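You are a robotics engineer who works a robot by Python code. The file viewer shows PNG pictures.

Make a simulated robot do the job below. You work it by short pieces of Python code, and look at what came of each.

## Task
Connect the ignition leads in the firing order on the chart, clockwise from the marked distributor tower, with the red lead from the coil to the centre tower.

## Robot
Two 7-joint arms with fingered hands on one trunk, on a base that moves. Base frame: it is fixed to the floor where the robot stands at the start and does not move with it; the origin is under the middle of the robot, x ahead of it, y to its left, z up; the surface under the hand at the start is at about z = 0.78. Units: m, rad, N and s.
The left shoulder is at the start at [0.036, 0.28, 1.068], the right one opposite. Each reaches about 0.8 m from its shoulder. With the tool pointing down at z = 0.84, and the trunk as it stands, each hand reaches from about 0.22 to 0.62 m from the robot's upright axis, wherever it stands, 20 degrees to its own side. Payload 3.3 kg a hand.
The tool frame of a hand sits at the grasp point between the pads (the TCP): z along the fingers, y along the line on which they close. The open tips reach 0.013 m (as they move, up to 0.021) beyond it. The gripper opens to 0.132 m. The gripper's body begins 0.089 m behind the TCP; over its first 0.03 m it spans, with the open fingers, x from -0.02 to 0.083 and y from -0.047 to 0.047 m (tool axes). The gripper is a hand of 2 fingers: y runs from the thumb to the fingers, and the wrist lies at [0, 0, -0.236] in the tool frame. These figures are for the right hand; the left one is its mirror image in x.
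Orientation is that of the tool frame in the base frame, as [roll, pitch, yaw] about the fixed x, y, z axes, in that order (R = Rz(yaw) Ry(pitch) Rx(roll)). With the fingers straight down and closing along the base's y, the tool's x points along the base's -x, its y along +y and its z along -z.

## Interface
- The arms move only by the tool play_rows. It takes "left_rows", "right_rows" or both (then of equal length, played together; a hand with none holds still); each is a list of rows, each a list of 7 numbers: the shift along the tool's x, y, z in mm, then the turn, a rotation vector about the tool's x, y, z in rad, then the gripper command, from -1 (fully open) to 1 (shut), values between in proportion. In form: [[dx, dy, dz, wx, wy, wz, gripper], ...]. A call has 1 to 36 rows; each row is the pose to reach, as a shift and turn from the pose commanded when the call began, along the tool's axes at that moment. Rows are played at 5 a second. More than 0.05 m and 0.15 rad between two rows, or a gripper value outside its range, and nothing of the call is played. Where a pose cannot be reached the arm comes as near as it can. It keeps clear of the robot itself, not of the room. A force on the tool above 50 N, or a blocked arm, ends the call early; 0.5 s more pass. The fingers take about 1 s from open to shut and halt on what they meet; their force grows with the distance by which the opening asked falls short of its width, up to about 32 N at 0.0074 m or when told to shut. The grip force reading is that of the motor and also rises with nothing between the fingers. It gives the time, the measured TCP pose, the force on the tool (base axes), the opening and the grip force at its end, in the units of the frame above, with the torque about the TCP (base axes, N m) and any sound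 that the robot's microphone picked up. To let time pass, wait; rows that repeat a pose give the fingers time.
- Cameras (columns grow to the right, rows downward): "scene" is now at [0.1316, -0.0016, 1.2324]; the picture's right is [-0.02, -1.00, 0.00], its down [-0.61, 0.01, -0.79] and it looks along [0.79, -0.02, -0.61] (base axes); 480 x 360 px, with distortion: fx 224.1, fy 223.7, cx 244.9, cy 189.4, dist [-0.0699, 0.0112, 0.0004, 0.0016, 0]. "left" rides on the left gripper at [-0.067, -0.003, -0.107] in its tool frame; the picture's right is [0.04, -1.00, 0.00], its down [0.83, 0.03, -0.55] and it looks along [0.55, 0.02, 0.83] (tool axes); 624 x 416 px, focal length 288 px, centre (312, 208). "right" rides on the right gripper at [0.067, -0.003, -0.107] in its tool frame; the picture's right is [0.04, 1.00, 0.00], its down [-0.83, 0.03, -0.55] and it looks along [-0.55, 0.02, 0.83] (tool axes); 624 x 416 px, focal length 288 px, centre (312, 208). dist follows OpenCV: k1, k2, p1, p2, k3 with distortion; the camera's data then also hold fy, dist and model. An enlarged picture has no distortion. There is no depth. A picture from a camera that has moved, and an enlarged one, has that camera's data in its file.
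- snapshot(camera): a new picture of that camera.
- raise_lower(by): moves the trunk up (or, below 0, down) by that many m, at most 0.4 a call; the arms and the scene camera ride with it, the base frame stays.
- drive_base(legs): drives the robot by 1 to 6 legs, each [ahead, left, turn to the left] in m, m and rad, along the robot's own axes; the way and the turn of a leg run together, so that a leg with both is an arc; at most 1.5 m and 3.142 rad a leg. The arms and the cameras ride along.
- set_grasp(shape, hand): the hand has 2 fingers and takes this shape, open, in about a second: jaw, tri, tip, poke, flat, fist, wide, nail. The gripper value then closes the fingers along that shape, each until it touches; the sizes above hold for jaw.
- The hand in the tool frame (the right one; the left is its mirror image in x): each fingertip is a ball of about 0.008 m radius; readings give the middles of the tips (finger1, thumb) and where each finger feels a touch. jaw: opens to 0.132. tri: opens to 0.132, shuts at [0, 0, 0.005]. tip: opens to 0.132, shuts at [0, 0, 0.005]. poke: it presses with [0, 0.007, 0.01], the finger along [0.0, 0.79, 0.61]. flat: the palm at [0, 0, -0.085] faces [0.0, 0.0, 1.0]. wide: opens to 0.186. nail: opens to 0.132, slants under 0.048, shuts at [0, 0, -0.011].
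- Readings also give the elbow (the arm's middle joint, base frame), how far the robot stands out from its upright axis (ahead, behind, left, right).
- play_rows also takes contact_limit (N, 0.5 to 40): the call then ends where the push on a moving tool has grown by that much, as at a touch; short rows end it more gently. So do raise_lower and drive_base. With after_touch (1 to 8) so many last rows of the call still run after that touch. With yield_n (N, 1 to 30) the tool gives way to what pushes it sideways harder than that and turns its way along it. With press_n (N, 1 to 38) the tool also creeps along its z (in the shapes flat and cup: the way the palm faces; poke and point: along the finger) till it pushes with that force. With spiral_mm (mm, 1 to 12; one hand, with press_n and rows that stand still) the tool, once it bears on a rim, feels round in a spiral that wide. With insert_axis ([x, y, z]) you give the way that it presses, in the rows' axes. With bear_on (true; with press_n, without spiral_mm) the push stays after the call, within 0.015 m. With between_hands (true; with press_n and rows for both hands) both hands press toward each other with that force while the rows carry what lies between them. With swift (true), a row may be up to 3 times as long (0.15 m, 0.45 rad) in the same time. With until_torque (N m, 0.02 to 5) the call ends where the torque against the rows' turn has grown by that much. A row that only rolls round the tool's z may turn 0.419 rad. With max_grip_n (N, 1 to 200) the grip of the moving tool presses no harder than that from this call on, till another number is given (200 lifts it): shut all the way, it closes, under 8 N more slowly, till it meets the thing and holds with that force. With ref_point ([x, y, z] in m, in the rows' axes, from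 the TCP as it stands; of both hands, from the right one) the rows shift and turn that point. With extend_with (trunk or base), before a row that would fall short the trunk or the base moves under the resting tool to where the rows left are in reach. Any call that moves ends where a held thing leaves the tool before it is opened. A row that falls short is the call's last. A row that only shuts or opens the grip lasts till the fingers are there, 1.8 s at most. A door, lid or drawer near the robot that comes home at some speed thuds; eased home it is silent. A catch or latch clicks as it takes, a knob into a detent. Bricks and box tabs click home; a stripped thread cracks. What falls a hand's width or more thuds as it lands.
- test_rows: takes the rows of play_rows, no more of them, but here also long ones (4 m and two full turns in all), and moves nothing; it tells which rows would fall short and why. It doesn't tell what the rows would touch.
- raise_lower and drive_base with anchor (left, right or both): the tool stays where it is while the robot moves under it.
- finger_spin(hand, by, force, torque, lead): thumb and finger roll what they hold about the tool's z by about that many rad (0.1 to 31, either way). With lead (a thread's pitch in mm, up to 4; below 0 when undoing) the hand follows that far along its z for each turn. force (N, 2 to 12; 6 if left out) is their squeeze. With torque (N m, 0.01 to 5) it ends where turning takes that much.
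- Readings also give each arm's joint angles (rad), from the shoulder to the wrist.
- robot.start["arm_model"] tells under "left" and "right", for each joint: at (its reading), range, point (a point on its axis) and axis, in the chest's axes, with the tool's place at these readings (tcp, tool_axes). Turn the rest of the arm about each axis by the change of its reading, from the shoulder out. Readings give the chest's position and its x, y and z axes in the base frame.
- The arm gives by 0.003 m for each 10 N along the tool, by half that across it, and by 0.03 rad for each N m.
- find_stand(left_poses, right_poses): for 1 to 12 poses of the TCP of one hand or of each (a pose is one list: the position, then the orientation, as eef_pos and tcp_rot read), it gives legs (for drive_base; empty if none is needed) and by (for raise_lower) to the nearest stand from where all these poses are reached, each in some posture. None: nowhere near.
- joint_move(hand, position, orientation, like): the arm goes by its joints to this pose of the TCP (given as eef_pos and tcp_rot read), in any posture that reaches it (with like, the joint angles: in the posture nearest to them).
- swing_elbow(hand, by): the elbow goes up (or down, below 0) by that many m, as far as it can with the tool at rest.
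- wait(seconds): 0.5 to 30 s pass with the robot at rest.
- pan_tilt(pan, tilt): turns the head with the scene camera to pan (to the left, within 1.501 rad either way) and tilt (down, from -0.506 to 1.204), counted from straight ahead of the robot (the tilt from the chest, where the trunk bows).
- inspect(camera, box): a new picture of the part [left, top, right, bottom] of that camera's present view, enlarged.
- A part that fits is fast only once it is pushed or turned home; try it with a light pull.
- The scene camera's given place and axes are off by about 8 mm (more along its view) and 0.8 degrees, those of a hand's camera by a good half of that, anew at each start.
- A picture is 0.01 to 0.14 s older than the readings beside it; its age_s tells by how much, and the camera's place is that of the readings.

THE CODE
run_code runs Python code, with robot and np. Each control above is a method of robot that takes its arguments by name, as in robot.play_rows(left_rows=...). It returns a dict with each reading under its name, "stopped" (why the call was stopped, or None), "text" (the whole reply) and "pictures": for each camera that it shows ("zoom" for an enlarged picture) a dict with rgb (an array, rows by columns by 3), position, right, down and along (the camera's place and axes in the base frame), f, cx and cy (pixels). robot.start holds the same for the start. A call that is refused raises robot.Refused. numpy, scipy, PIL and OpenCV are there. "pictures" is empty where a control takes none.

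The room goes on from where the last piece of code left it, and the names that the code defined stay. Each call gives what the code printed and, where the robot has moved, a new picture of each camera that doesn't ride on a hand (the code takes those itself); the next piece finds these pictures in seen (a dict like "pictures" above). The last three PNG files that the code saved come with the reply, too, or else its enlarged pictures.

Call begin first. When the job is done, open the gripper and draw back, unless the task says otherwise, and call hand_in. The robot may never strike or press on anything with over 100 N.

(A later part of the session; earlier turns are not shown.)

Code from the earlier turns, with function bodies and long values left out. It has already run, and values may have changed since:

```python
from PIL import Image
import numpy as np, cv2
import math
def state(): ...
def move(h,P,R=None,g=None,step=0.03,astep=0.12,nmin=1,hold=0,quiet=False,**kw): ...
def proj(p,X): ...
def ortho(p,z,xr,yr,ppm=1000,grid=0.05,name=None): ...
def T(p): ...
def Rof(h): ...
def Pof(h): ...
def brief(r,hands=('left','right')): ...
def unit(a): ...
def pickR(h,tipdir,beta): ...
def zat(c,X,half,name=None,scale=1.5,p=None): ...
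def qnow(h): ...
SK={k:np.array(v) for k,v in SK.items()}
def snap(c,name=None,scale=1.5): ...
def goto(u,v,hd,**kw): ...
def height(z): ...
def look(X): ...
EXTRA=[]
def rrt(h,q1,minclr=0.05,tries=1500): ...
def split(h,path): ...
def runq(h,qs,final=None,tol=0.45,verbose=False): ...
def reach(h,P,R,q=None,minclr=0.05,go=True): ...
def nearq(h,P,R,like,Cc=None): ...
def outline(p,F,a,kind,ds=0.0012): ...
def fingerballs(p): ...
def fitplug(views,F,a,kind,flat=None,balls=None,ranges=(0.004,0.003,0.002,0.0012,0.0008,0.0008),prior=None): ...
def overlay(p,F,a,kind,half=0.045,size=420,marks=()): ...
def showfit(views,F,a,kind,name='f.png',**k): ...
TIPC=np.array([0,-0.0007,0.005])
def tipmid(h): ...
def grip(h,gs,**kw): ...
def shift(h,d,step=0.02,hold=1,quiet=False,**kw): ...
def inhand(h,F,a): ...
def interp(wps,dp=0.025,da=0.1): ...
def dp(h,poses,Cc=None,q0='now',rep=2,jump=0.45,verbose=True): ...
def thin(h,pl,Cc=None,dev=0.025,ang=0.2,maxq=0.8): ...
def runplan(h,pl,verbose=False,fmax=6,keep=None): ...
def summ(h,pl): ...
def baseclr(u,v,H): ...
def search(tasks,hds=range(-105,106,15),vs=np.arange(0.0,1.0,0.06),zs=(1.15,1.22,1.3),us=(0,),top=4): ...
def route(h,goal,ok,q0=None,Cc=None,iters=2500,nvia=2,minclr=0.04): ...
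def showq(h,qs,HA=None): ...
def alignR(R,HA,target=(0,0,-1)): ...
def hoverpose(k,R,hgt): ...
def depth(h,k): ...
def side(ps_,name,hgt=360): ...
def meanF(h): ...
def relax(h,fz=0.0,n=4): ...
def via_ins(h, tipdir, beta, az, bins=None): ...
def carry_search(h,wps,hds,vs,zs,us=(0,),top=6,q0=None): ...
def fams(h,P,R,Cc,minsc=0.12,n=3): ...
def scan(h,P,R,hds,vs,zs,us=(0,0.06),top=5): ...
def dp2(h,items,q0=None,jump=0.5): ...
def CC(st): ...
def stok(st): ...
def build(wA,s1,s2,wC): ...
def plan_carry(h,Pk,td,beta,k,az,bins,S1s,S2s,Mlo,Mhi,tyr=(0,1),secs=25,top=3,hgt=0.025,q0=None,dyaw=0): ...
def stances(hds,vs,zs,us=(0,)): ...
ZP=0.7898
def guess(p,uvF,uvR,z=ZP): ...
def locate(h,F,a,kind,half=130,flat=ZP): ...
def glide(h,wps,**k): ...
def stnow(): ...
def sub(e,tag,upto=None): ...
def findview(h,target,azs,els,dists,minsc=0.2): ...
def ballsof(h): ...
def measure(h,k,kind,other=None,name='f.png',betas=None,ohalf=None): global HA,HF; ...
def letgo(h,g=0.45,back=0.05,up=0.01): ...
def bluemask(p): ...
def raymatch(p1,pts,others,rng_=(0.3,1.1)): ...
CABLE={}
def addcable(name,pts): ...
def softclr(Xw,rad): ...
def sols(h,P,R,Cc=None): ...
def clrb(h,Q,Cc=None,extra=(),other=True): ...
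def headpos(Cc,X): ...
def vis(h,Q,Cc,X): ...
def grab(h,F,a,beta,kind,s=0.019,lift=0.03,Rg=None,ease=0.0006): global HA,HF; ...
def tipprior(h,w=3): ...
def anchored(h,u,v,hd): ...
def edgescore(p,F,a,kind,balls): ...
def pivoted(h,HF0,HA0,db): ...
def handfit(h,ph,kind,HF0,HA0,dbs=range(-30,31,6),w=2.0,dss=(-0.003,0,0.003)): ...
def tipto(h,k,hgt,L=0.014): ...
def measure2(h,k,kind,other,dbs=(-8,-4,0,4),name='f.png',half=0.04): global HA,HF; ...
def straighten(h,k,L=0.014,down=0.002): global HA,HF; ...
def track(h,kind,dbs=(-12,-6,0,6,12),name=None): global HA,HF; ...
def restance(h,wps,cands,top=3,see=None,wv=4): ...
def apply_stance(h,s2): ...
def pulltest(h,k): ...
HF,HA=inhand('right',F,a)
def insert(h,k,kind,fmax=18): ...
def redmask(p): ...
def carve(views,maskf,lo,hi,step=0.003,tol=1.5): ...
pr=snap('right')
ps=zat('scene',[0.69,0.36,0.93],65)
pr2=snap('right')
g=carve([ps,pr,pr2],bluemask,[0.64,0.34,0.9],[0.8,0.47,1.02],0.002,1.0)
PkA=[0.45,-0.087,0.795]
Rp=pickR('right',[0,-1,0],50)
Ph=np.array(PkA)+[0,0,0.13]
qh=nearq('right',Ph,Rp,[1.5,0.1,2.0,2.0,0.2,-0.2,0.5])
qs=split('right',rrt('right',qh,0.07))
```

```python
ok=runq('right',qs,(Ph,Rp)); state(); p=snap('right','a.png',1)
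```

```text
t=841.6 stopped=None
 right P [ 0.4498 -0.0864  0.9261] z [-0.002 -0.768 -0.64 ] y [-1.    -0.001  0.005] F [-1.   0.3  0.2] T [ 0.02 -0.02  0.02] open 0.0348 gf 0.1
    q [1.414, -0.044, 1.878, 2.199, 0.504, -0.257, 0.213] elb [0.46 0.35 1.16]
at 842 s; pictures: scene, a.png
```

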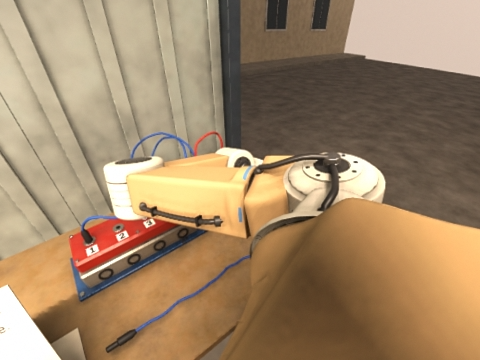

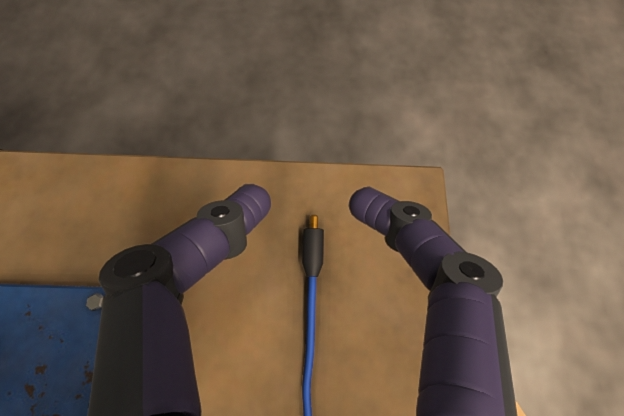

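```python
F,a=guess(p,(315,229),(313,277)); F,a,p1=locate('right',F,a,'pin',90)
Rg=pickR('right',[a[0],a[1],0],52); G=F-0.019*a
if glide('right',[(G-Rg@TIPC+[0,0,0.10],Rg),(G-Rg@TIPC+[0,0,0.035],Rg)]):
    F,a,p2=locate('right',F,a,'pin'); print(edgescore(p2,F,a,'pin',[]))
    grab('right',F,a,52,'pin',ease=0.0003)
```

```text
plug [ 0.4432 -0.1057  0.7898] [-0.014 -1.     0.   ] 0.89
cost 0.12 minsc 0.31 endsc 0.31 q0 [ 1.45 -0.03  1.91  2.2   0.46 -0.25  0.2 ] qend [ 1.18 -0.09  2.09  1.97  0.31 -0.2   0.6 ] segs 1
t=843.7 stopped=None
 right P [ 0.4426 -0.0835  0.8291] z [-0.011 -0.791 -0.612] y [-1.     0.013  0.001] F [ 0.4 -0.1 -0.1] T [ 0.02  0.01 -0.03] open 0.0348 gf 0.0
    q [1.141, -0.105, 2.049, 1.967, 0.353, -0.206, 0.62] elb [0.43 0.35 1.08]
plug [ 0.4432 -0.1054  0.7898] [-0.012 -1.    -0.   ] 0.9
0.6358908414840698
touch at [ 0.4438 -0.0859  0.7898] aim [ 0.4434 -0.0864  0.7898] True [[-0.0056, 0.0249, 0.0154], None]
grip 0.0218 32.0 [[0.0007, 0.0093, 0.002], [-0.0005, -0.0108, 0.0019]]
t=853.8 stopped=None
 right P [ 0.4454 -0.0818  0.8258] z [-0.007 -0.786 -0.618] y [-1.     0.013 -0.004] F [ 0.5  1.3 -0.1] T [ 0.01 -0.01  0.02] open 0.0217 gf 32.2
    q [1.131, -0.105, 2.044, 1.95, 0.363, -0.204, 0.632] elb [0.43 0.35 1.07]
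  >> right_touch: [[-0.0006, 0.0089, 0.0023], [-0.0005, -0.0102, 0.0025]]
  >> right joints allow a turn about the tool's z of: [2.618, -3.84]
0.99
in hand: F [11.6 -0.8 21.1] axis [ 0.62  -0.011  0.785] beta 51.7 tips at s=-21.8 off [ 1.6  0.  -1.3]
at 854 s; pictures: scene, f.png
```

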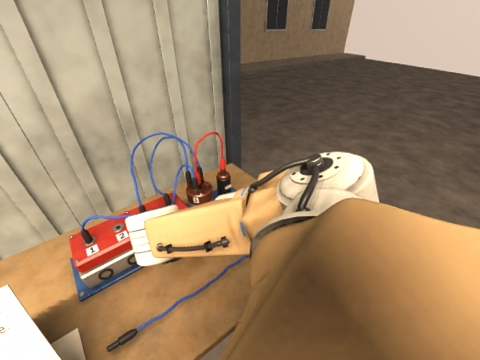

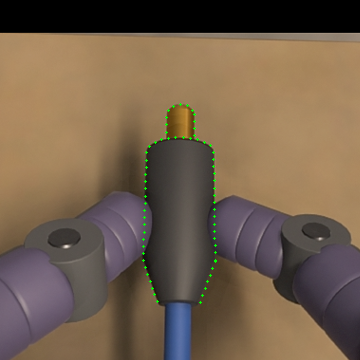

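```python
f=via_ins('right',[a[0],a[1],0],52,45,45); Pi=SK['NR']+[0,0,0.025]
wps=[([0.46,-0.07,0.92],f(0.05,0.7)),([0.49,-0.03,0.96],f(0.2,1.15)),([0.54,0.02,0.99],f(0.55,1.15)),([0.60,0.06,1.01],f(0.85,1.05)),([0.625,0.07,1.01],f(1))]
pl=dp('right',interp([(Pof('right'),Rof('right'))]+wps+[(Pi+[-0.015,-0.015,0.04],f(1)),(Pi,f(1))]),jump=0.6); summ('right',pl)
if pl is not None and pl['sc'].min()>0.08:
    ok=glide('right',wps); look([0.66,0.15,0.95]); track('right','pin',dbs=(-30,-24,-18,-12,-6,0,6))
    side([zat('scene',[0.64,0.15,0.95],80),snap('right')],'a.png',400)
```

```text
cost 0.71 minsc 0.16 endsc 0.36 q0 [ 1.19 -0.09  2.1   1.96  0.3  -0.19  0.6 ] qend [2.43 0.93 2.2  1.51 1.01 0.23 0.52] segs 4
cost 0.60 minsc 0.16 endsc 0.16 q0 [ 1.19 -0.09  2.1   1.96  0.3  -0.19  0.6 ] qend [2.54 0.83 1.82 1.62 1.31 0.25 0.52] segs 4
t=861.3 stopped=None
 right P [0.6246 0.0696 1.0099] z [ 0.502  0.5   -0.705] y [-0.708  0.706 -0.003] F [0.6 0.3 0.3] T [-0.04 -0.03 -0.01] open 0.0214 gf 31.8
    q [2.606, 0.827, 1.813, 1.639, 1.258, 0.279, 0.499] elb [0.41 0.07 1.36]
  >> right_touch: [[0.0003, 0.0088, 0.003], [0.0, -0.0089, 0.0024]]
[(0.85, 46.1), (0.85, 45.3), (0.84, 45.4), (0.84, 41.6), (0.84, 43.2), (0.8, 53.9)]
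in hand: F [13.4 -1.3 20.1] axis [ 0.693 -0.022  0.721] beta 46.1 tips at s=-21.8 off [ 1.8  0.1 -1.7]
axis [ 0.03 -0.   -1.  ]
at 863 s; pictures: scene, a.png
```

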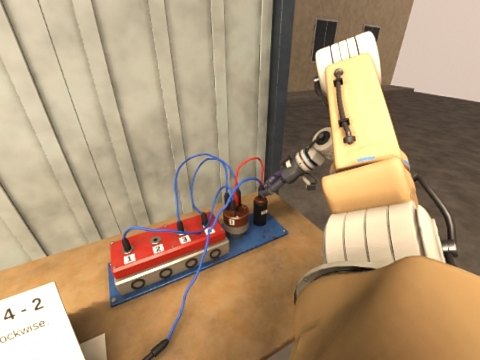

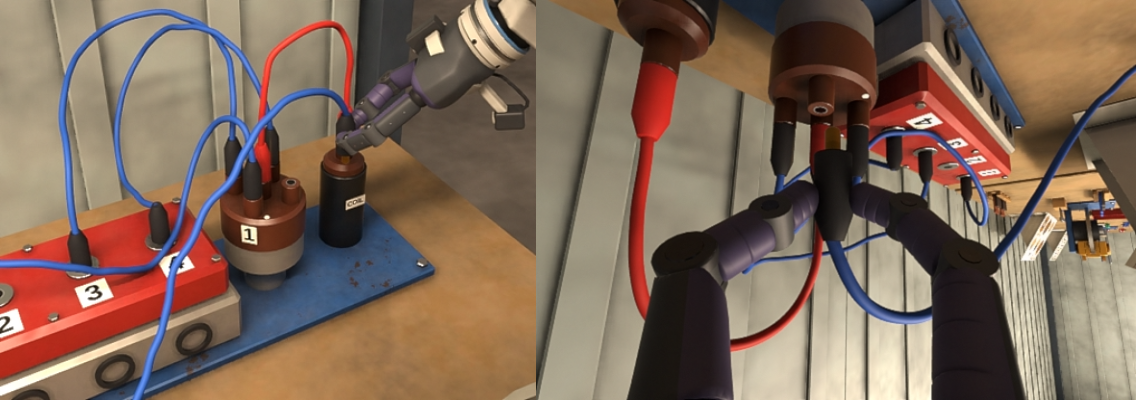

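```python
P,R=hoverpose('NR',Rof('right'),0.014+0.016)
ok=glide('right',[(P+[-0.012,-0.012,0.012],R)])
r=move('right',P,R,step=0.004,hold=2,contact_limit=3,quiet=True); print(r['stopped'],qnow('right'))
F,a,vs=measure2('right','NR','pin','scene',dbs=(-8,-4,0,4),half=0.045)
```

```text
cost 0.14 minsc 0.16 endsc 0.18 q0 [2.56 0.82 1.8  1.63 1.31 0.26 0.52] qend [2.4  0.8  1.96 1.49 1.29 0.21 0.68] segs 1
t=864.0 stopped=None
 right P [0.6601 0.0904 0.996 ] z [ 0.48   0.5   -0.721] y [-0.707  0.707  0.019] F [-0.2  0.8 -1. ] T [-0.05 -0.01 -0.01] open 0.0214 gf 31.7
    q [2.487, 0.831, 1.991, 1.525, 1.189, 0.262, 0.621] elb [0.43 0.07 1.34]
  >> right_touch: [[-0.0001, 0.0098, 0.0028], [-0.0005, -0.0097, 0.0027]]
None [2.431 0.836 2.08  1.494 1.145 0.246 0.648]
[(0.96, 40.5), (0.96, 42.1), (0.95, 39.4), (0.92, 36.0)]
hand: tip [-0.2 -3.1 14.9] [-0.065 -0.076 -0.995]
hole scene (array([ 0.3, -0.5,  0. ]), 0.85)
other: tip [ 0.2 -1.5 14.2] [-0.045 -0.037 -0.998] 1.0
both: tip [ 0.9 -1.9 13.9] [-0.031 -0.043 -0.999] [0.2, 0.2]
in hand: F [14.9 -1.5 20.1] axis [ 0.727 -0.036  0.685] beta 43.3 tips at s=-22.6 off [ 1.8 -0.  -1.9]
at 867 s; pictures: scene, f.png
```

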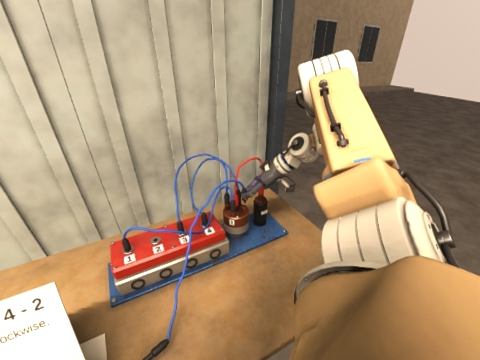

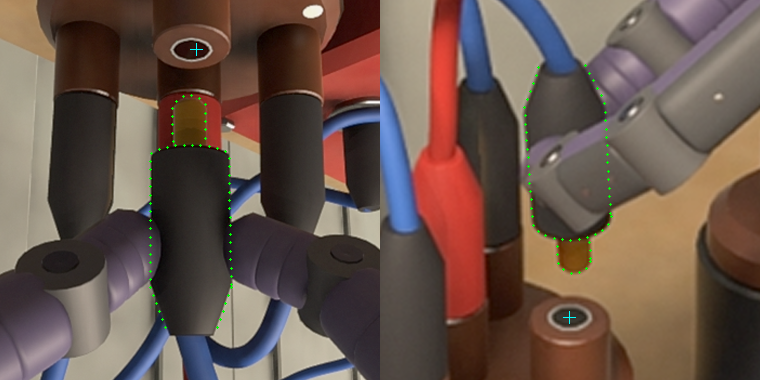

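```python
r=shift('right',[0.0002,0.0013,-0.010],step=0.003,contact_limit=3,quiet=True); print(r['stopped'])
r=shift('right',[0,0,-0.008],step=0.001,contact_limit=4,quiet=True); print(r['stopped'],tipto('right','NR',0)*1000,T(r['right_wrist_force']))
if tipto('right','NR',0)[2]>0.002:
    straighten('right','NR',down=0.001)
    ok=insert('right','NR','pin'); print(ok)
ph=zat('right',SK['NR']+[0,0,0.015],130); ps=zat('scene',SK['NR']+[0,0,0.015],40); side([ph,ps],'a.png',300)
```

```text
None
None [-0.46967325 -0.26850653  2.84822057] [0.39270309 0.43102701 1.6       ]
straighten [-1.  -1.5 -1. ] False [1.5 0.7 3. ]
axis now [ 0.006 -0.006 -1.   ] [ 0.1 -0.4 10.4]
first [0.1 0.5 4.7] True [1.1 0.4 0.2] [[-0.0001, 0.009, 0.0032], [0.0, -0.0102, 0.0021]]
t=876.0 stopped=None
 right P [0.6731 0.1032 0.9537] z [ 0.481  0.507 -0.715] y [-0.709  0.705  0.023] F [ 2.3 -0.6 10.2] T [-0.   -0.06 -0.01] open 0.0216 gf 32.1
    q [2.349, 0.897, 2.159, 1.47, 1.124, 0.204, 0.597] elb [0.44 0.07 1.31]
  >> right_touch: [[-0.0004, 0.0094, 0.0022], [0.0008, -0.0103, 0.002]]
  >> right joints allow a turn about the tool's z of: [2.793, -3.665]
  >> heard: snap
second [ 0.2  0.7 -0.9]
True
at 876 s; pictures: scene, a.png
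```

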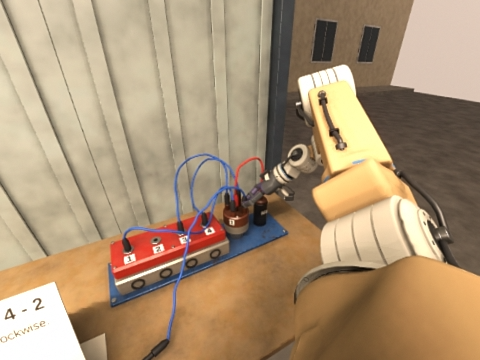

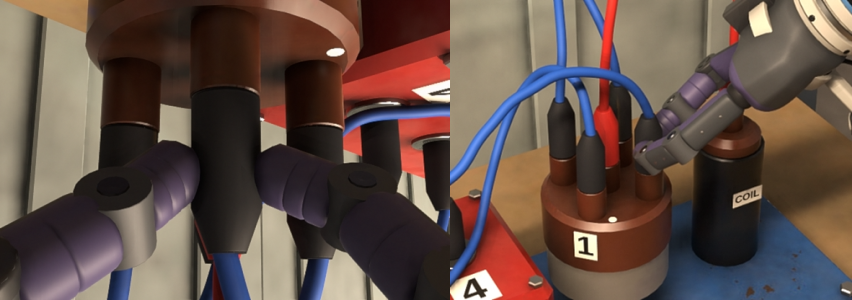

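```python
def pulltest(h,k):
    relax(h,0,4); d0=depth(h,k); n=0
    for n in range(1,7):
        shift(h,[0,0,0.001],quiet=True); Fm=meanF(h)
        if Fm[2]<-3: break
    d1=depth(h,k); shift(h,[0,0,-0.001*n],step=0.001,quiet=True); print('pull',n,Fm.round(1),d0,d1,meanF(h).round(1))
pulltest('right','NR'); r=letgo('right',0.56,0.06,0.012)
pz=zat('right',SK['NR']+[0,0,0.0],90)
r=shift('right',[-0.05,-0.04,0.03],quiet=True); look([0.55,0.4,0.85]); state()
ps=zat('scene',[0.48,0.46,0.79],50); o_=ortho(ps,ZP,(0.40,0.58),(0.36,0.6),ppm=2200,grid=0.02); side([pz,o_],'a.png',390)
```

```text
pull 1 [-2.3  0.6 -4. ] [-0.8 -0.2 -0.7] [ 0.  -0.3  0.5] [-0.8  0.6 -1.8]
t=888.1 stopped=None
 right P [0.6295 0.0615 0.9652] z [ 0.476  0.507 -0.719] y [-0.71   0.704  0.027] F [ 0.5  0.1 -0.1] T [-0.01 -0.    0.  ] open 0.0289 gf 0.0
    q [2.501, 0.951, 1.934, 1.524, 1.208, 0.274, 0.504] elb [0.42 0.04 1.32]
  >> right joints allow a turn about the tool's z of: [2.618, -3.491]
at 891 s; pictures: scene, a.png
```

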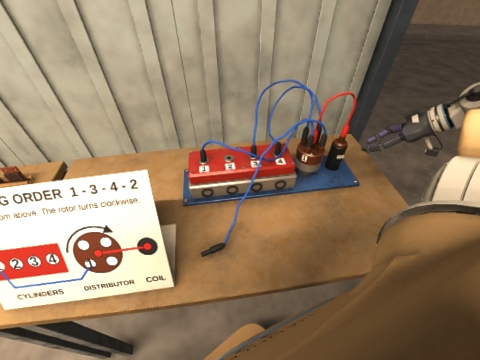

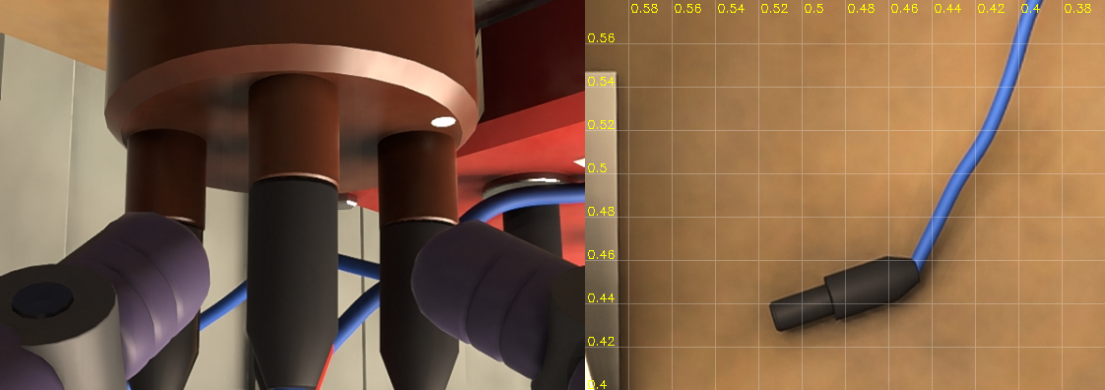

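```python
F,a,_=fitplug([ps],[0.442,0.486,ZP],[-0.33,0.94,0],'nose',flat=ZP); print(F,a,edgescore(ps,F,a,'nose',[])); FA,aA=F,unit([a[0],a[1],0])
addcable('A',[[0.677,0.105,0.93],[0.675,0.11,0.99],[0.66,0.15,1.02],[0.63,0.22,0.98],[0.59,0.29,0.9]])
f=via_ins('right',aA,45,10,45); Pi=SK['c2']+[0,0,0.024]; Pk=FA-0.019*aA+[0,0,0.005]
wps=[(Pk,f(0)),(Pk+[0.02,-0.01,0.11],f(0.05,0.05)),([0.52,0.42,0.96],f(0.4,0.4)),([0.58,0.40,0.98],f(0.8,0.8)),(Pi+[-0.05,0,0.045],f(1)),(Pi,f(1))]
o=carry_search('right',wps,(0,10,20,30),np.arange(0.35,0.6,0.04),(1.18,1.24,1.3),us=(0,0.04,0.08),top=4)
```

```text
[0.44184654 0.48779082 0.7898026 ] [-3.15094136e-01  9.49060422e-01 -3.65303888e-05] 0.9283737540245056
(0.83, 0.25, 0.36, 0.28, 0, 0.1, 0.59, 1.18, [1.5, 0.6, -2.2, 1.6, -0.4, 0.6, 2.4], [1.9, 0.4, -2.3, 1.6, -0.6, -0.4, 1.0])
(0.89, 0.27, 0.37, 0.32, 0, 0.1, 0.59, 1.3, [1.2, 0.4, -2.2, 1.1, -0.3, 0.7, 2.2], [1.5, 0.4, -2.2, 1.3, -0.3, -0.5, 0.8])
(0.84, 0.25, 0.45, 0.25, 0, 0.1, 0.55, 1.3, [1.1, 0.3, -2.1, 1.1, -0.4, 0.6, 2.2], [1.6, 0.2, -2.3, 1.3, -0.4, -0.5, 0.9])
(0.76, 0.22, 0.39, 0.22, 0, 0.1, 0.51, 1.18, [1.5, 0.4, -2.2, 1.5, -0.3, 0.5, 2.5], [2.0, 0.1, -2.3, 1.5, -0.6, -0.3, 1.2])
164 stands
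at 891 s; pictures: none, as the robot has not moved
```

```python
s1=(0.12,0.55,4,1.24); Rp=pickR('right',aA,45); Ph=Pk+[0,0,0.2]
qh=nearq('right',Ph,Rp,[1.8,0.7,-2.0,1.8,-0.6,0.5,2.5],CC(s1)); print(qh.round(2))
r=shift('right',[-0.04,-0.03,0.06],quiet=True); height(1.27)
qs=split('right',rrt('right',qh,0.07)); showq('right',qs)
```

```text
[ 1.82  0.78 -2.02  1.99 -0.56  0.47  2.68]
chest 1.2704 None
[2.86 0.95 0.76 1.63 1.2  0.47 0.9 ] [ 0.3  -0.19  1.07] z [ 0.11 -0.03 -0.99]  [0.282, 0.146]
[2.79 1.01 0.17 1.74 0.95 0.41 1.28] [ 0.03 -0.23  1.24] z [-0.55 -0.33 -0.77]  [0.431, 0.146]
[ 2.73  1.08 -0.42  1.84  0.69  0.36  1.67] [-0.08 -0.08  1.52] z [-0.97 -0.18 -0.13]  [0.421, 0.146]
[ 2.66  1.14 -1.01  1.94  0.43  0.3   2.05] [0.05 0.19 1.71] z [-0.85  0.32  0.43]  [0.401, 0.148]
[ 2.45  1.05 -1.26  1.95  0.18  0.34  2.21] [0.22 0.4  1.7 ] z [-0.56  0.7   0.43]  [0.376, 0.116]
[ 2.24  0.96 -1.51  1.97 -0.07  0.38  2.36] [0.37 0.56 1.52] z [-0.35  0.93  0.1 ]  [0.34, 0.117]
[ 2.03  0.87 -1.77  1.98 -0.31  0.42  2.52] [0.42 0.6  1.26] z [-0.33  0.87 -0.37]  [0.192, 0.122]
[ 1.82  0.78 -2.02  1.99 -0.56  0.47  2.68] [0.38 0.52 1.03] z [-0.49  0.51 -0.71]  [0.051, 0.114]
at 894 s; pictures: scene
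```

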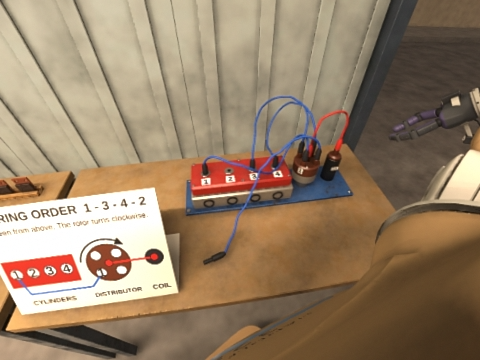

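```python
ok=runq('right',qs[:-1])
if ok:
    goto(*s1[:3]); height(1.24); look([0.6,0.42,0.85])
    ok=reach('right',Ph-[0,0,0.06],Rp,nearq('right',Ph-[0,0,0.06],Rp,qh)); state()
    F,a,p1=locate('right',FA,aA,'nose',100); print(edgescore(p1,F,a,'nose',[]))
    pr=snap('right'); ps=zat('scene',[0.69,0.39,0.93],45); side([pr,ps],'a.png',380)
```

```text
t=904.1 stopped=None
 right P [0.4203 0.6022 1.2628] z [-0.331  0.87  -0.365] y [0.548 0.492 0.676] F [ 0.8 -0.3  0. ] T [-0.01 -0.01 -0.02] open 0.0288 gf 0.1
    q [1.983, 0.883, -1.698, 1.988, -0.353, 0.415, 2.508] elb [0.48 0.13 1.35]
base [0.118 0.551 4.897] stopped None
chest 1.2399 None
t=913.5 stopped=None
 right P [0.4474 0.4703 0.9346] z [-0.222  0.675 -0.704] y [0.95  0.313 0.   ] F [-0.1 -1.1 -0.9] T [-0.03  0.03  0.  ] open 0.0288 gf 0.0
    q [1.709, 0.766, -2.142, 1.946, -0.44, 0.386, 2.571] elb [0.41 0.11 1.25]
plug [0.4423 0.487  0.7898] [-0.316  0.949  0.   ] 0.88
0.7614338994026184
at 915 s; pictures: scene, a.png
```

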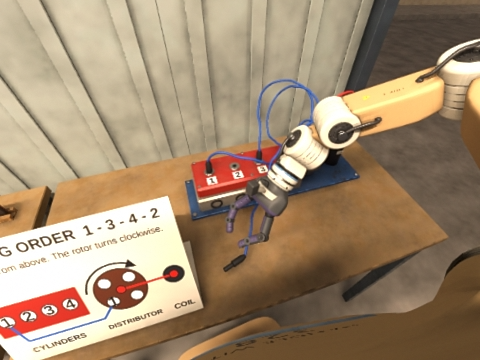

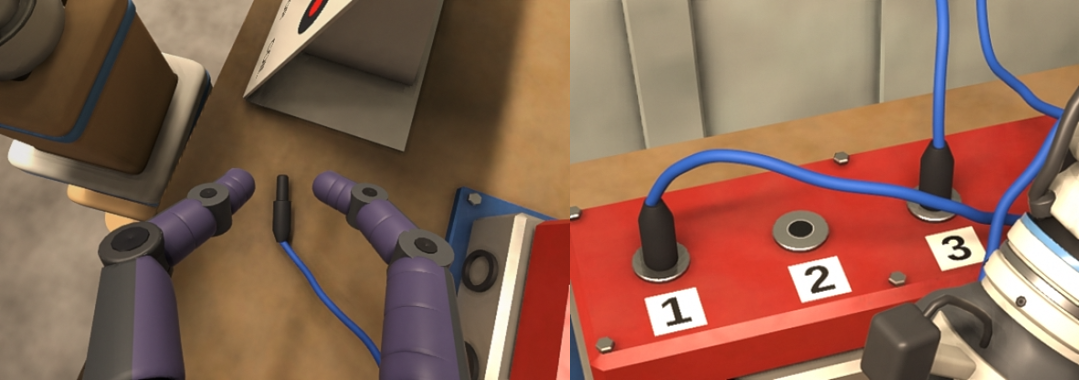

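```python
psB=ps
grip('right',[0.45]*3); Rg=pickR('right',[a[0],a[1],0],45); G=F-0.019*a
if glide('right',[(G-Rg@TIPC+[0,0,0.09],Rg),(G-Rg@TIPC+[0,0,0.035],Rg)]):
    F,a,p2=locate('right',F,a,'nose'); print(edgescore(p2,F,a,'nose',[]))
    if grab('right',F,a,45,'nose',ease=0.0004):
        CABLE['A']=CABLE['A'][:8]
        f=via_ins('right',[a[0],a[1],0],45,10,45)
        wps=[(Pof('right')+[0.02,-0.01,0.08],f(0.05,0.05)),([0.52,0.43,0.96],f(0.4,0.4)),([0.57,0.41,0.98],f(0.8,0.8)),([0.61,0.40,0.975],f(1))]
        ok=glide('right',wps,fmax=3.5); track('right','nose',dbs=(-12,-6,0,6,12))
        pr=snap('right'); ps=zat('scene',[0.67,0.37,0.94],65); side([pr,ps],'f.png',400)
```

```text
cost 0.29 minsc 0.26 endsc 0.26 q0 [ 1.76  0.74 -2.22  1.95 -0.37  0.39  2.6 ] qend [ 1.49  0.61 -2.31  1.68 -0.21  0.39  2.44] segs 1
t=916.7 stopped=None
 right P [0.4499 0.4662 0.8276] z [-0.223  0.674 -0.705] y [ 0.95   0.313 -0.002] F [-0.4 -0.7 -1.1] T [0.01 0.01 0.  ] open 0.0365 gf 0.0
    q [1.475, 0.637, -2.265, 1.688, -0.251, 0.387, 2.419] elb [0.42 0.14 1.19]
plug [0.4423 0.4864 0.7898] [-0.316  0.949  0.001] 0.86
0.7818474173545837
touch at [0.449  0.4671 0.79  ] aim [0.4483 0.4684 0.7898] True [None, [-0.0056, -0.0293, 0.0144]]
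grip 0.0174 14.5 [[0.0001, 0.0096, 0.004], [0.0002, -0.0105, 0.0036]]
t=925.7 stopped=None
 right P [0.4511 0.4665 0.8231] z [-0.221  0.67  -0.709] y [0.948 0.319 0.007] F [ 0.6  0.3 -0.2] T [-0.02 -0.02  0.01] open 0.0174 gf 14.5
    q [1.414, 0.649, -2.176, 1.66, -0.328, 0.379, 2.363] elb [0.42 0.14 1.18]
  >> right_touch: [[-0.0001, 0.0096, 0.004], [-0.0001, -0.009, 0.0038]]
  >> right joints allow a turn about the tool's z of: [0.698, -5.411]
1.0
in hand: F [13.6 -0.2 18.6] axis [0.753 0.011 0.658] beta 41.2 tips at s=-20.0 off [ 1.4 -0.3 -1.6]
cost 0.88 minsc 0.07 endsc 0.32 q0 [ 1.42  0.65 -2.17  1.66 -0.34  0.39  2.36] qend [ 1.98  0.4  -2.25  2.16 -0.94 -0.76  1.56] segs 3
t=930.5 stopped=None
 right P [0.6098 0.4012 0.9758] z [ 0.694  0.125 -0.709] y [-0.174  0.985  0.003] F [-0.8  0.1 -0.1] T [-0.03 -0.01  0.02] open 0.0173 gf 13.9
    q [1.948, 0.424, -2.199, 2.162, -0.981, -0.759, 1.543] elb [0.44 0.2  1.32]
  >> right_touch: [[0.0002, 0.0101, 0.0048], [0.0, -0.0088, 0.0039]]
[(0.93, 38.6), (0.92, 38.4), (0.92, 36.5), (0.92, 33.4), (0.92, 39.5)]
in hand: F [14.6 -0.4 18.3] axis [ 0.782 -0.01   0.623] beta 38.6 tips at s=-19.9 off [ 1.3 -0.4 -1.6]
axis [-0.11 -0.03 -0.99]
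at 931 s; pictures: scene, f.png
```

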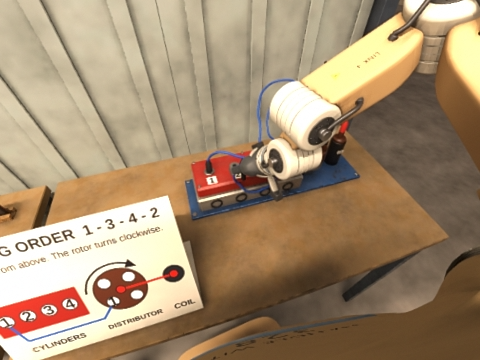

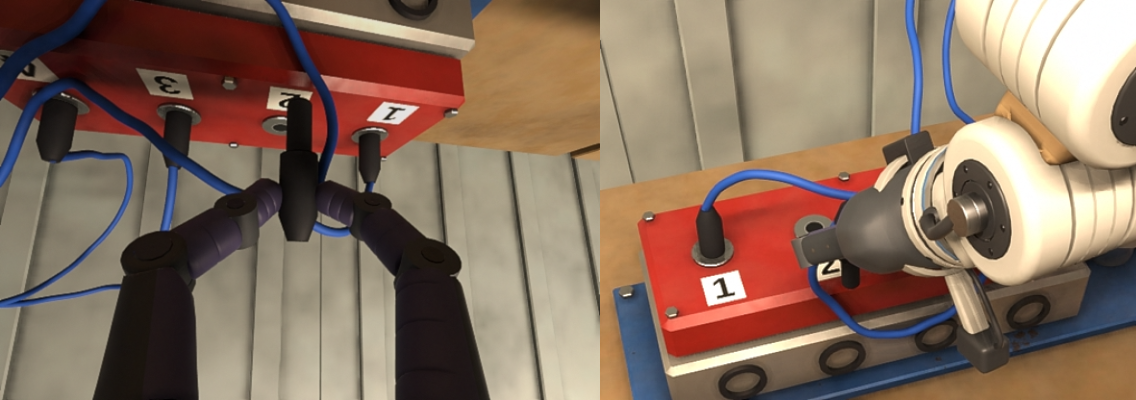

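```python
import inspect as _i
print(stnow()); print(Pof('right'), qnow('right'))
print(HF, HA)
a=snap('right','a.png'); b=snap('scene','b.png')
```

```text
(np.float64(0.1179490440562165), np.float64(0.5506175741894047), 4.897069420305041, 1.2399)
[0.60955536 0.40107864 0.9756    ] [ 1.948  0.424 -2.199  2.164 -0.979 -0.761  1.546]
[ 0.01457933 -0.00035947  0.01834364] [ 0.78179574 -0.00972482  0.62345878]
at 931 s; pictures: a.png, b.png
```

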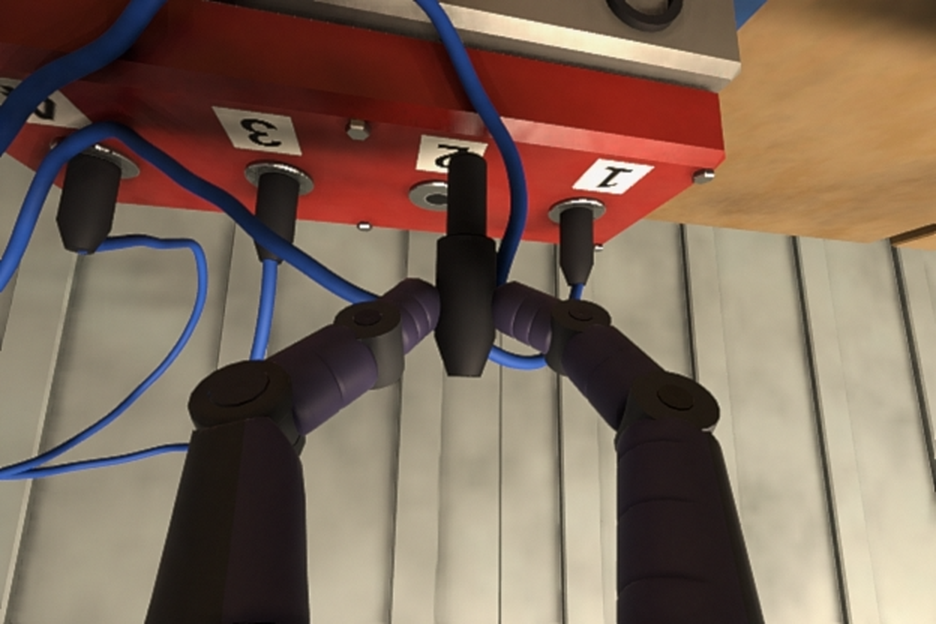

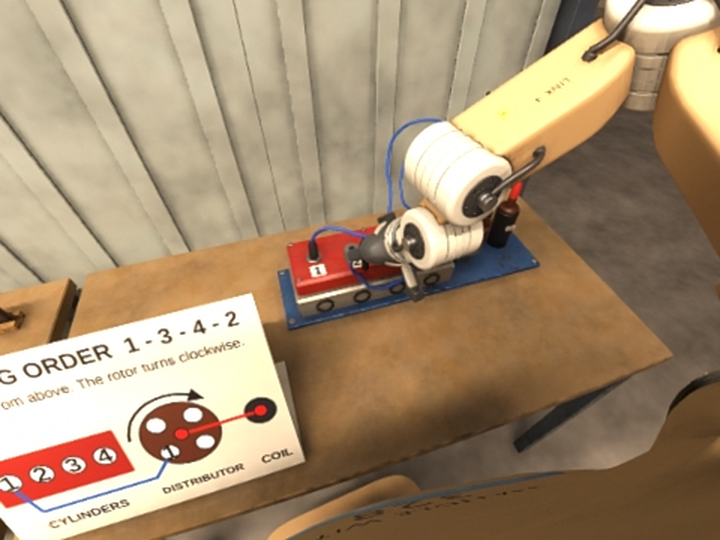

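```python
print(EXTRA)
b=findview('left',SK['c2']+[0,0,0.015],(-55,-65,-75),(18,25),(0.3,0.35,0.4))
```

```text
[]
view [0.64 0.61 0.98] [ 1.5   0.17 -1.44  0.93 -1.07  0.26 -0.6 ] (-75, 18, 0.35, 180)
at 931 s; pictures: none, as the robot has not moved
```

```python
qs=reach('left',b[1],b[2],b[3],go=False)
```

```text
[ 1.61  0.65 -0.92  1.59 -1.28  0.29  0.71] [0.59 0.69 1.21] [array([0.159]), array([0.102])]
[ 1.61  0.38 -1.17  1.25 -1.08  0.33  0.02] [0.63 0.6  1.15] [array([0.103]), array([0.071])]
[ 1.5   0.17 -1.44  0.93 -1.07  0.26 -0.6 ] [0.64 0.61 0.98] [array([0.066]), array([0.045])]
at 931 s; pictures: none, as the robot has not moved
```

```python
ok=reach('left',b[1],b[2],b[3]); print(ok, Pof('left'))
pl=snap('left'); ps=snap('scene'); side([pl,ps],'a.png',480)
```

```text
t=934.8 stopped=None
 left P [0.6438 0.6081 0.9769] z [ 0.158 -0.603 -0.782] y [-0.966 -0.257  0.004] F [-0.1 -0.3 -0.1] T [ 0.    0.05 -0.01] open 0.0283 gf 0.0
    q [1.491, 0.169, -1.443, 0.927, -1.061, 0.264, -0.607] elb [0.41 0.88 1.22]
  >> right_touch: [[0.0, 0.0081, 0.0042], [-0.0003, -0.0095, 0.0039]]
True [0.64382365 0.60805577 0.9769    ]
at 935 s; pictures: scene, a.png
```

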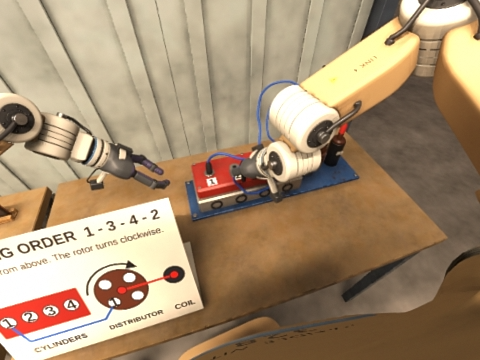

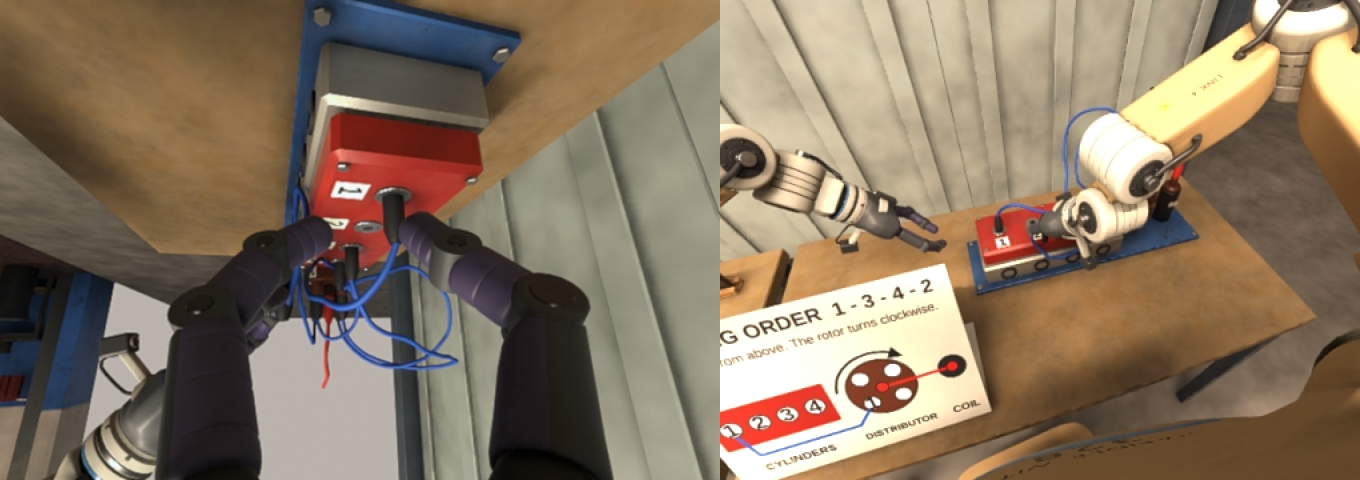

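```python
r=grip('left',[-1]*5); brief(r,('left','right'))
z=zat('left',SK['c2']+[-0.03,0,0.035],90)
Image.fromarray(z['rgb'][::-1,::-1].copy()).resize((z['rgb'].shape[1]*900//z['rgb'].shape[0],900)).save('a.png')
```

```text
t=936.8 stopped=None
 left P [0.6439 0.6081 0.977 ] z [ 0.158 -0.603 -0.782] y [-0.966 -0.257  0.004] F [-0.5 -0.1  0.8] T [ 0.01 -0.02  0.01] open 0.1315 gf 0.0
    q [1.491, 0.169, -1.443, 0.929, -1.061, 0.264, -0.607] elb [0.41 0.88 1.22]
 right P [0.6108 0.4002 0.9759] z [ 0.694  0.125 -0.709] y [-0.173  0.985  0.004] F [-0.5 -0.3 -0.2] T [0.   0.03 0.01] open 0.0163 gf 14.2
    q [1.93, 0.422, -2.206, 2.155, -0.969, -0.777, 1.536] elb [0.44 0.2  1.32]
  >> right_touch: [[-0.0002, 0.0091, 0.0044], [-0.0001, -0.0088, 0.0038]]
  >> left joints allow a turn about the tool's z of: [3.316, -4.363]
at 937 s; pictures: scene, a.png
```

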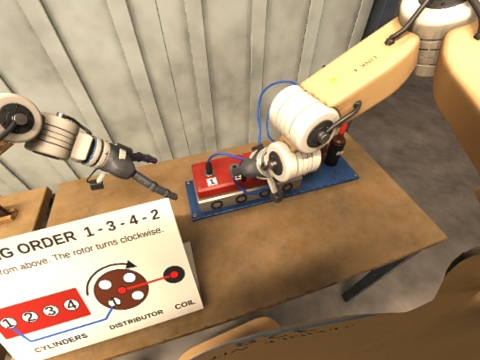

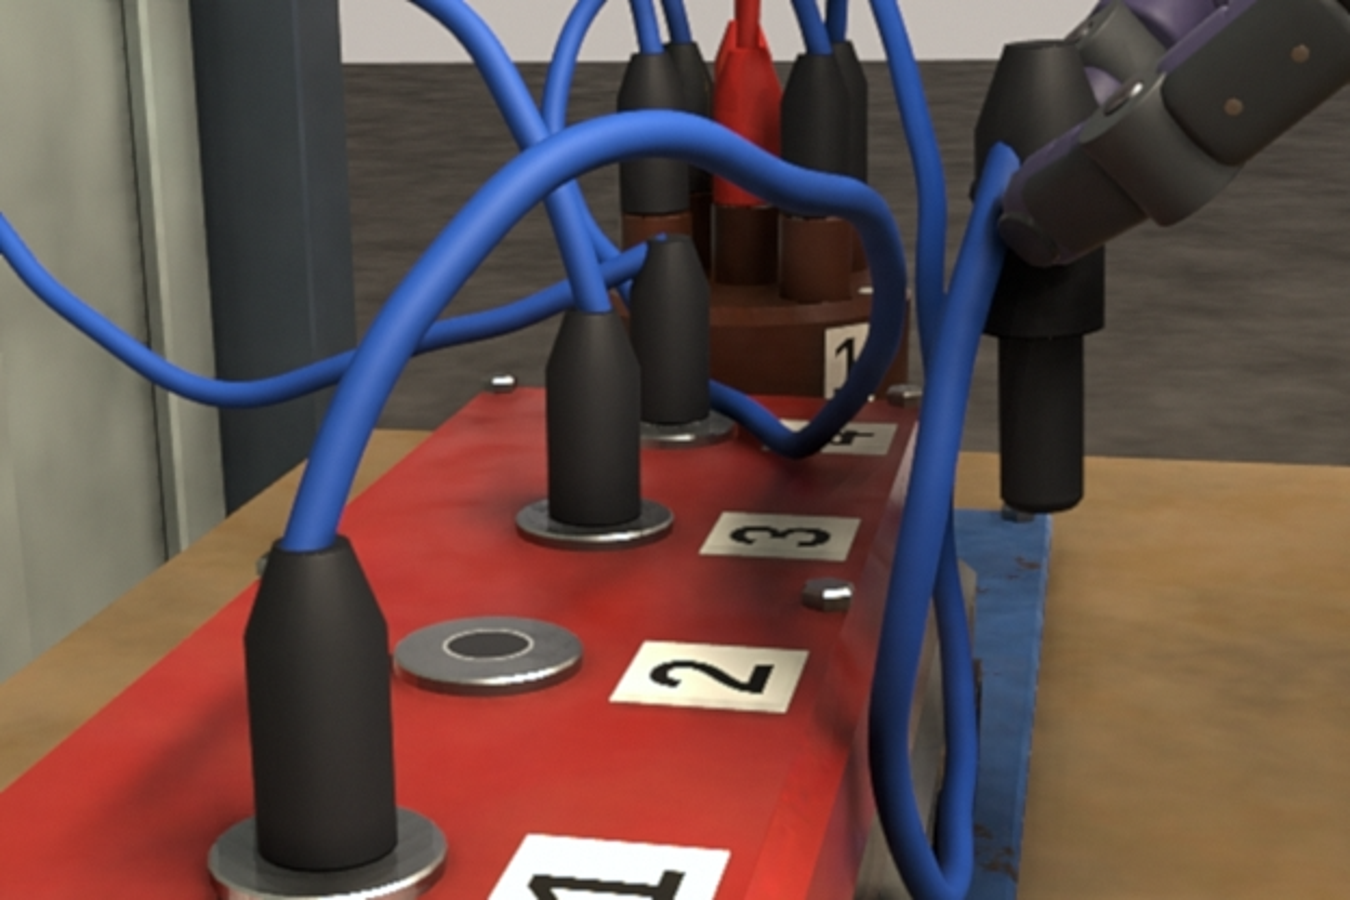

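```python
zl=z
zr=zat('right',SK['c2']+[0,0,0.04],200)
def bluepts(p):
    im=p['rgb'].astype(float); m=(im[...,2]>im[...,0]*1.5+15)&(im[...,2]>im[...,1]*1.15)
    return m
from scipy import ndimage as ndi
ml=bluepts(zl); mr=bluepts(zr); ms=None
dl=ndi.distance_transform_edt(ml); dr=ndi.distance_transform_edt(mr)
# for planes v=const, search (u,z) that lie on blue in both views
for v in np.arange(0.47,0.30,-0.015):
    best=[]
    for u in np.arange(0.64,0.76,0.001):
        for zz in np.arange(0.905,1.0,0.001):
            X=np.array([u,v,zz]); a=proj(zl,X); c=proj(zr,X)
            ia,ja,ic,jc=int(round(a[1])),int(round(a[0])),int(round(c[1])),int(round(c[0]))
            if 0<=ia<dl.shape[0] and 0<=ja<dl.shape[1] and 0<=ic<dr.shape[0] and 0<=jc<dr.shape[1]:
                s=min(dl[ia,ja],dr[ic,jc])
                if s>1: best.append((s,u,zz))
    best.sort(reverse=True); out=[]
    for s,u,zz in best:
        if all(abs(u-o[1])+abs(zz-o[2])>0.012 for o in out): out.append((round(s,1),round(u,3),round(zz,3)))
    print(round(v,3),out[:4])
measure2('right','c2','nose','left',dbs=(-4,0,4,8)); print(HF,HA,math.degrees(math.atan2(HA[2],HA[0])))
```

```text
0.47 [(np.float64(3.0), np.float64(0.748), np.float64(0.975))]
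0.455 [(np.float64(3.0), np.float64(0.756), np.float64(0.972))]
0.44 [(np.float64(7.0), np.float64(0.683), np.float64(0.983)), (np.float64(7.0), np.float64(0.668), np.float64(0.985)), (np.float64(3.0), np.float64(0.714), np.float64(0.935)), (np.float64(2.2), np.float64(0.656), np.float64(0.984))]
0.425 [(np.float64(7.2), np.float64(0.663), np.float64(0.983)), (np.float64(5.0), np.float64(0.674), np.float64(0.981)), (np.float64(3.0), np.float64(0.656), np.float64(0.943))]
0.41 []
0.395 []
0.38 []
0.365 [(np.float64(6.1), np.float64(0.691), np.float64(0.954)), (np.float64(5.7), np.float64(0.644), np.float64(0.965)), (np.float64(5.0), np.float64(0.729), np.float64(0.945)), (np.float64(4.0), np.float64(0.72), np.float64(0.948))]
0.35 [(np.float64(8.5), np.float64(0.734), np.float64(0.939)), (np.float64(8.5), np.float64(0.696), np.float64(0.946)), (np.float64(5.8), np.float64(0.71), np.float64(0.942)), (np.float64(5.0), np.float64(0.726), np.float64(0.943))]
0.335 [(np.float64(8.5), np.float64(0.748), np.float64(0.927)), (np.float64(7.0), np.float64(0.651), np.float64(0.963)), (np.float64(6.1), np.float64(0.758), np.float64(0.925)), (np.float64(5.7), np.float64(0.739), np.float64(0.931))]
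0.32 [(np.float64(8.1), np.float64(0.753), np.float64(0.917)), (np.float64(7.3), np.float64(0.708), np.float64(0.968)), (np.float64(7.0), np.float64(0.707), np.float64(0.956)), (np.float64(6.0), np.float64(0.706), np.float64(0.941))]
0.305 [(np.float64(7.8), np.float64(0.758), np.float64(0.908)), (np.float64(5.0), np.float64(0.759), np.float64(0.922)), (np.float64(4.5), np.float64(0.679), np.float64(0.917)), (np.float64(4.5), np.float64(0.671), np.float64(0.963))]
[(0.93, 37.8), (0.93, 37.6), (0.93, 36.9), (0.93, 36.7)]
hand: tip [-91.3  -2.   29.8] [-0.126 -0.029 -0.992]
hole left (array([2.1, 0.2, 0. ]), 0.89)
other: tip [-89.3  -1.7  28.7] [-0.044 -0.026 -0.999] 0.79
both: tip [-89.3  -1.6  28.6] [-0.046 -0.016 -0.999] [0.1, 0.1]
in hand: F [15.6 -0.4 18.7] axis [ 0.738 -0.011  0.675] beta 42.5 tips at s=-21.0 off [ 0.2 -0.5 -0.3]
[ 0.01556638 -0.0003821   0.01873283] [ 0.73777328 -0.01141983  0.67495198] 42.453838969316315
at 937 s; pictures: scene, f.png
```

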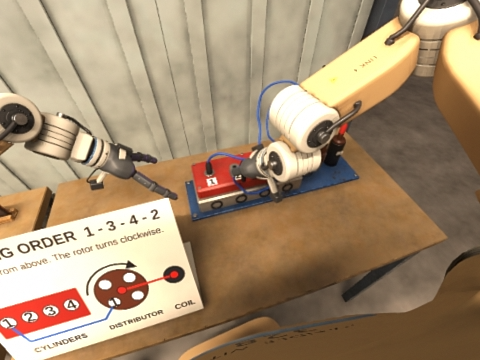

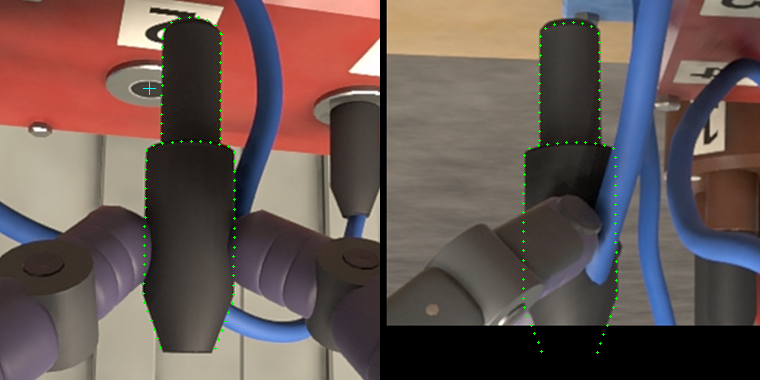

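```python
zs=zat('scene',SK['c2']+[0,0.02,0.04],45)
ms=bluepts(zs); ds=ndi.distance_transform_edt(ms)
def look3(X,p,d):
    a=proj(p,X); i,j=int(round(a[1])),int(round(a[0]))
    return d[i,j] if 0<=i<d.shape[0] and 0<=j<d.shape[1] else 0
for v in np.arange(0.48,0.36,-0.01):
    best=[]
    for u in np.arange(0.64,0.76,0.001):
        for zz in np.arange(0.905,1.01,0.001):
            X=np.array([u,v,zz]); s=min(look3(X,zl,dl),look3(X,zs,ds))
            if s>1: best.append((s,u,zz,look3(X,zr,dr)))
    best.sort(reverse=True); out=[]
    for s,u,zz,rr in best:
        if all(abs(u-o[1])+abs(zz-o[2])>0.012 for o in out): out.append((round(float(s),1),round(float(u),3),round(float(zz),3),round(float(rr),1)))
    print(round(v,3),out[:4])
side([zs,zr],'a.png',600)
```

```text
0.48 [(5.0, 0.706, 0.937, 0.0), (5.0, 0.669, 0.977, 0.0), (5.0, 0.659, 0.988, 0.0), (4.5, 0.68, 0.966, 0.0)]
0.47 [(5.4, 0.7, 0.957, 0.0), (5.4, 0.693, 0.963, 0.0), (5.4, 0.673, 0.982, 0.0), (5.4, 0.667, 0.988, 0.0)]
0.46 [(5.8, 0.681, 0.978, 0.0), (5.4, 0.706, 0.955, 0.0), (5.4, 0.698, 0.963, 0.0), (5.4, 0.691, 0.969, 0.0)]
0.45 [(6.0, 0.698, 0.964, 0.0), (6.0, 0.691, 0.97, 0.0), (6.0, 0.675, 0.984, 2.0), (5.8, 0.711, 0.953, 0.0)]
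0.44 [(6.0, 0.712, 0.951, 0.0), (6.0, 0.703, 0.958, 0.0), (6.0, 0.679, 0.977, 0.0), (6.0, 0.672, 0.983, 4.0)]
0.43 [(6.0, 0.714, 0.945, 0.0), (6.0, 0.703, 0.954, 0.0), (6.0, 0.681, 0.971, 0.0), (5.8, 0.666, 0.983, 4.5)]
0.42 [(5.8, 0.722, 0.934, 0.0), (5.8, 0.681, 0.965, 0.0), (5.8, 0.66, 0.98, 0.0), (5.1, 0.696, 0.954, 0.0)]
0.41 [(5.8, 0.73, 0.922, 0.0), (5.4, 0.683, 0.956, 0.0), (5.1, 0.655, 0.976, 0.0), (4.2, 0.676, 0.961, 0.0)]
0.4 [(5.1, 0.733, 0.913, 0.0), (5.1, 0.653, 0.972, 0.0), (1.4, 0.682, 0.953, 0.0), (1.4, 0.659, 0.936, 0.0)]
0.39 [(5.0, 0.648, 0.971, 0.0)]
0.38 []
0.37 []
at 937 s; pictures: a.png
```

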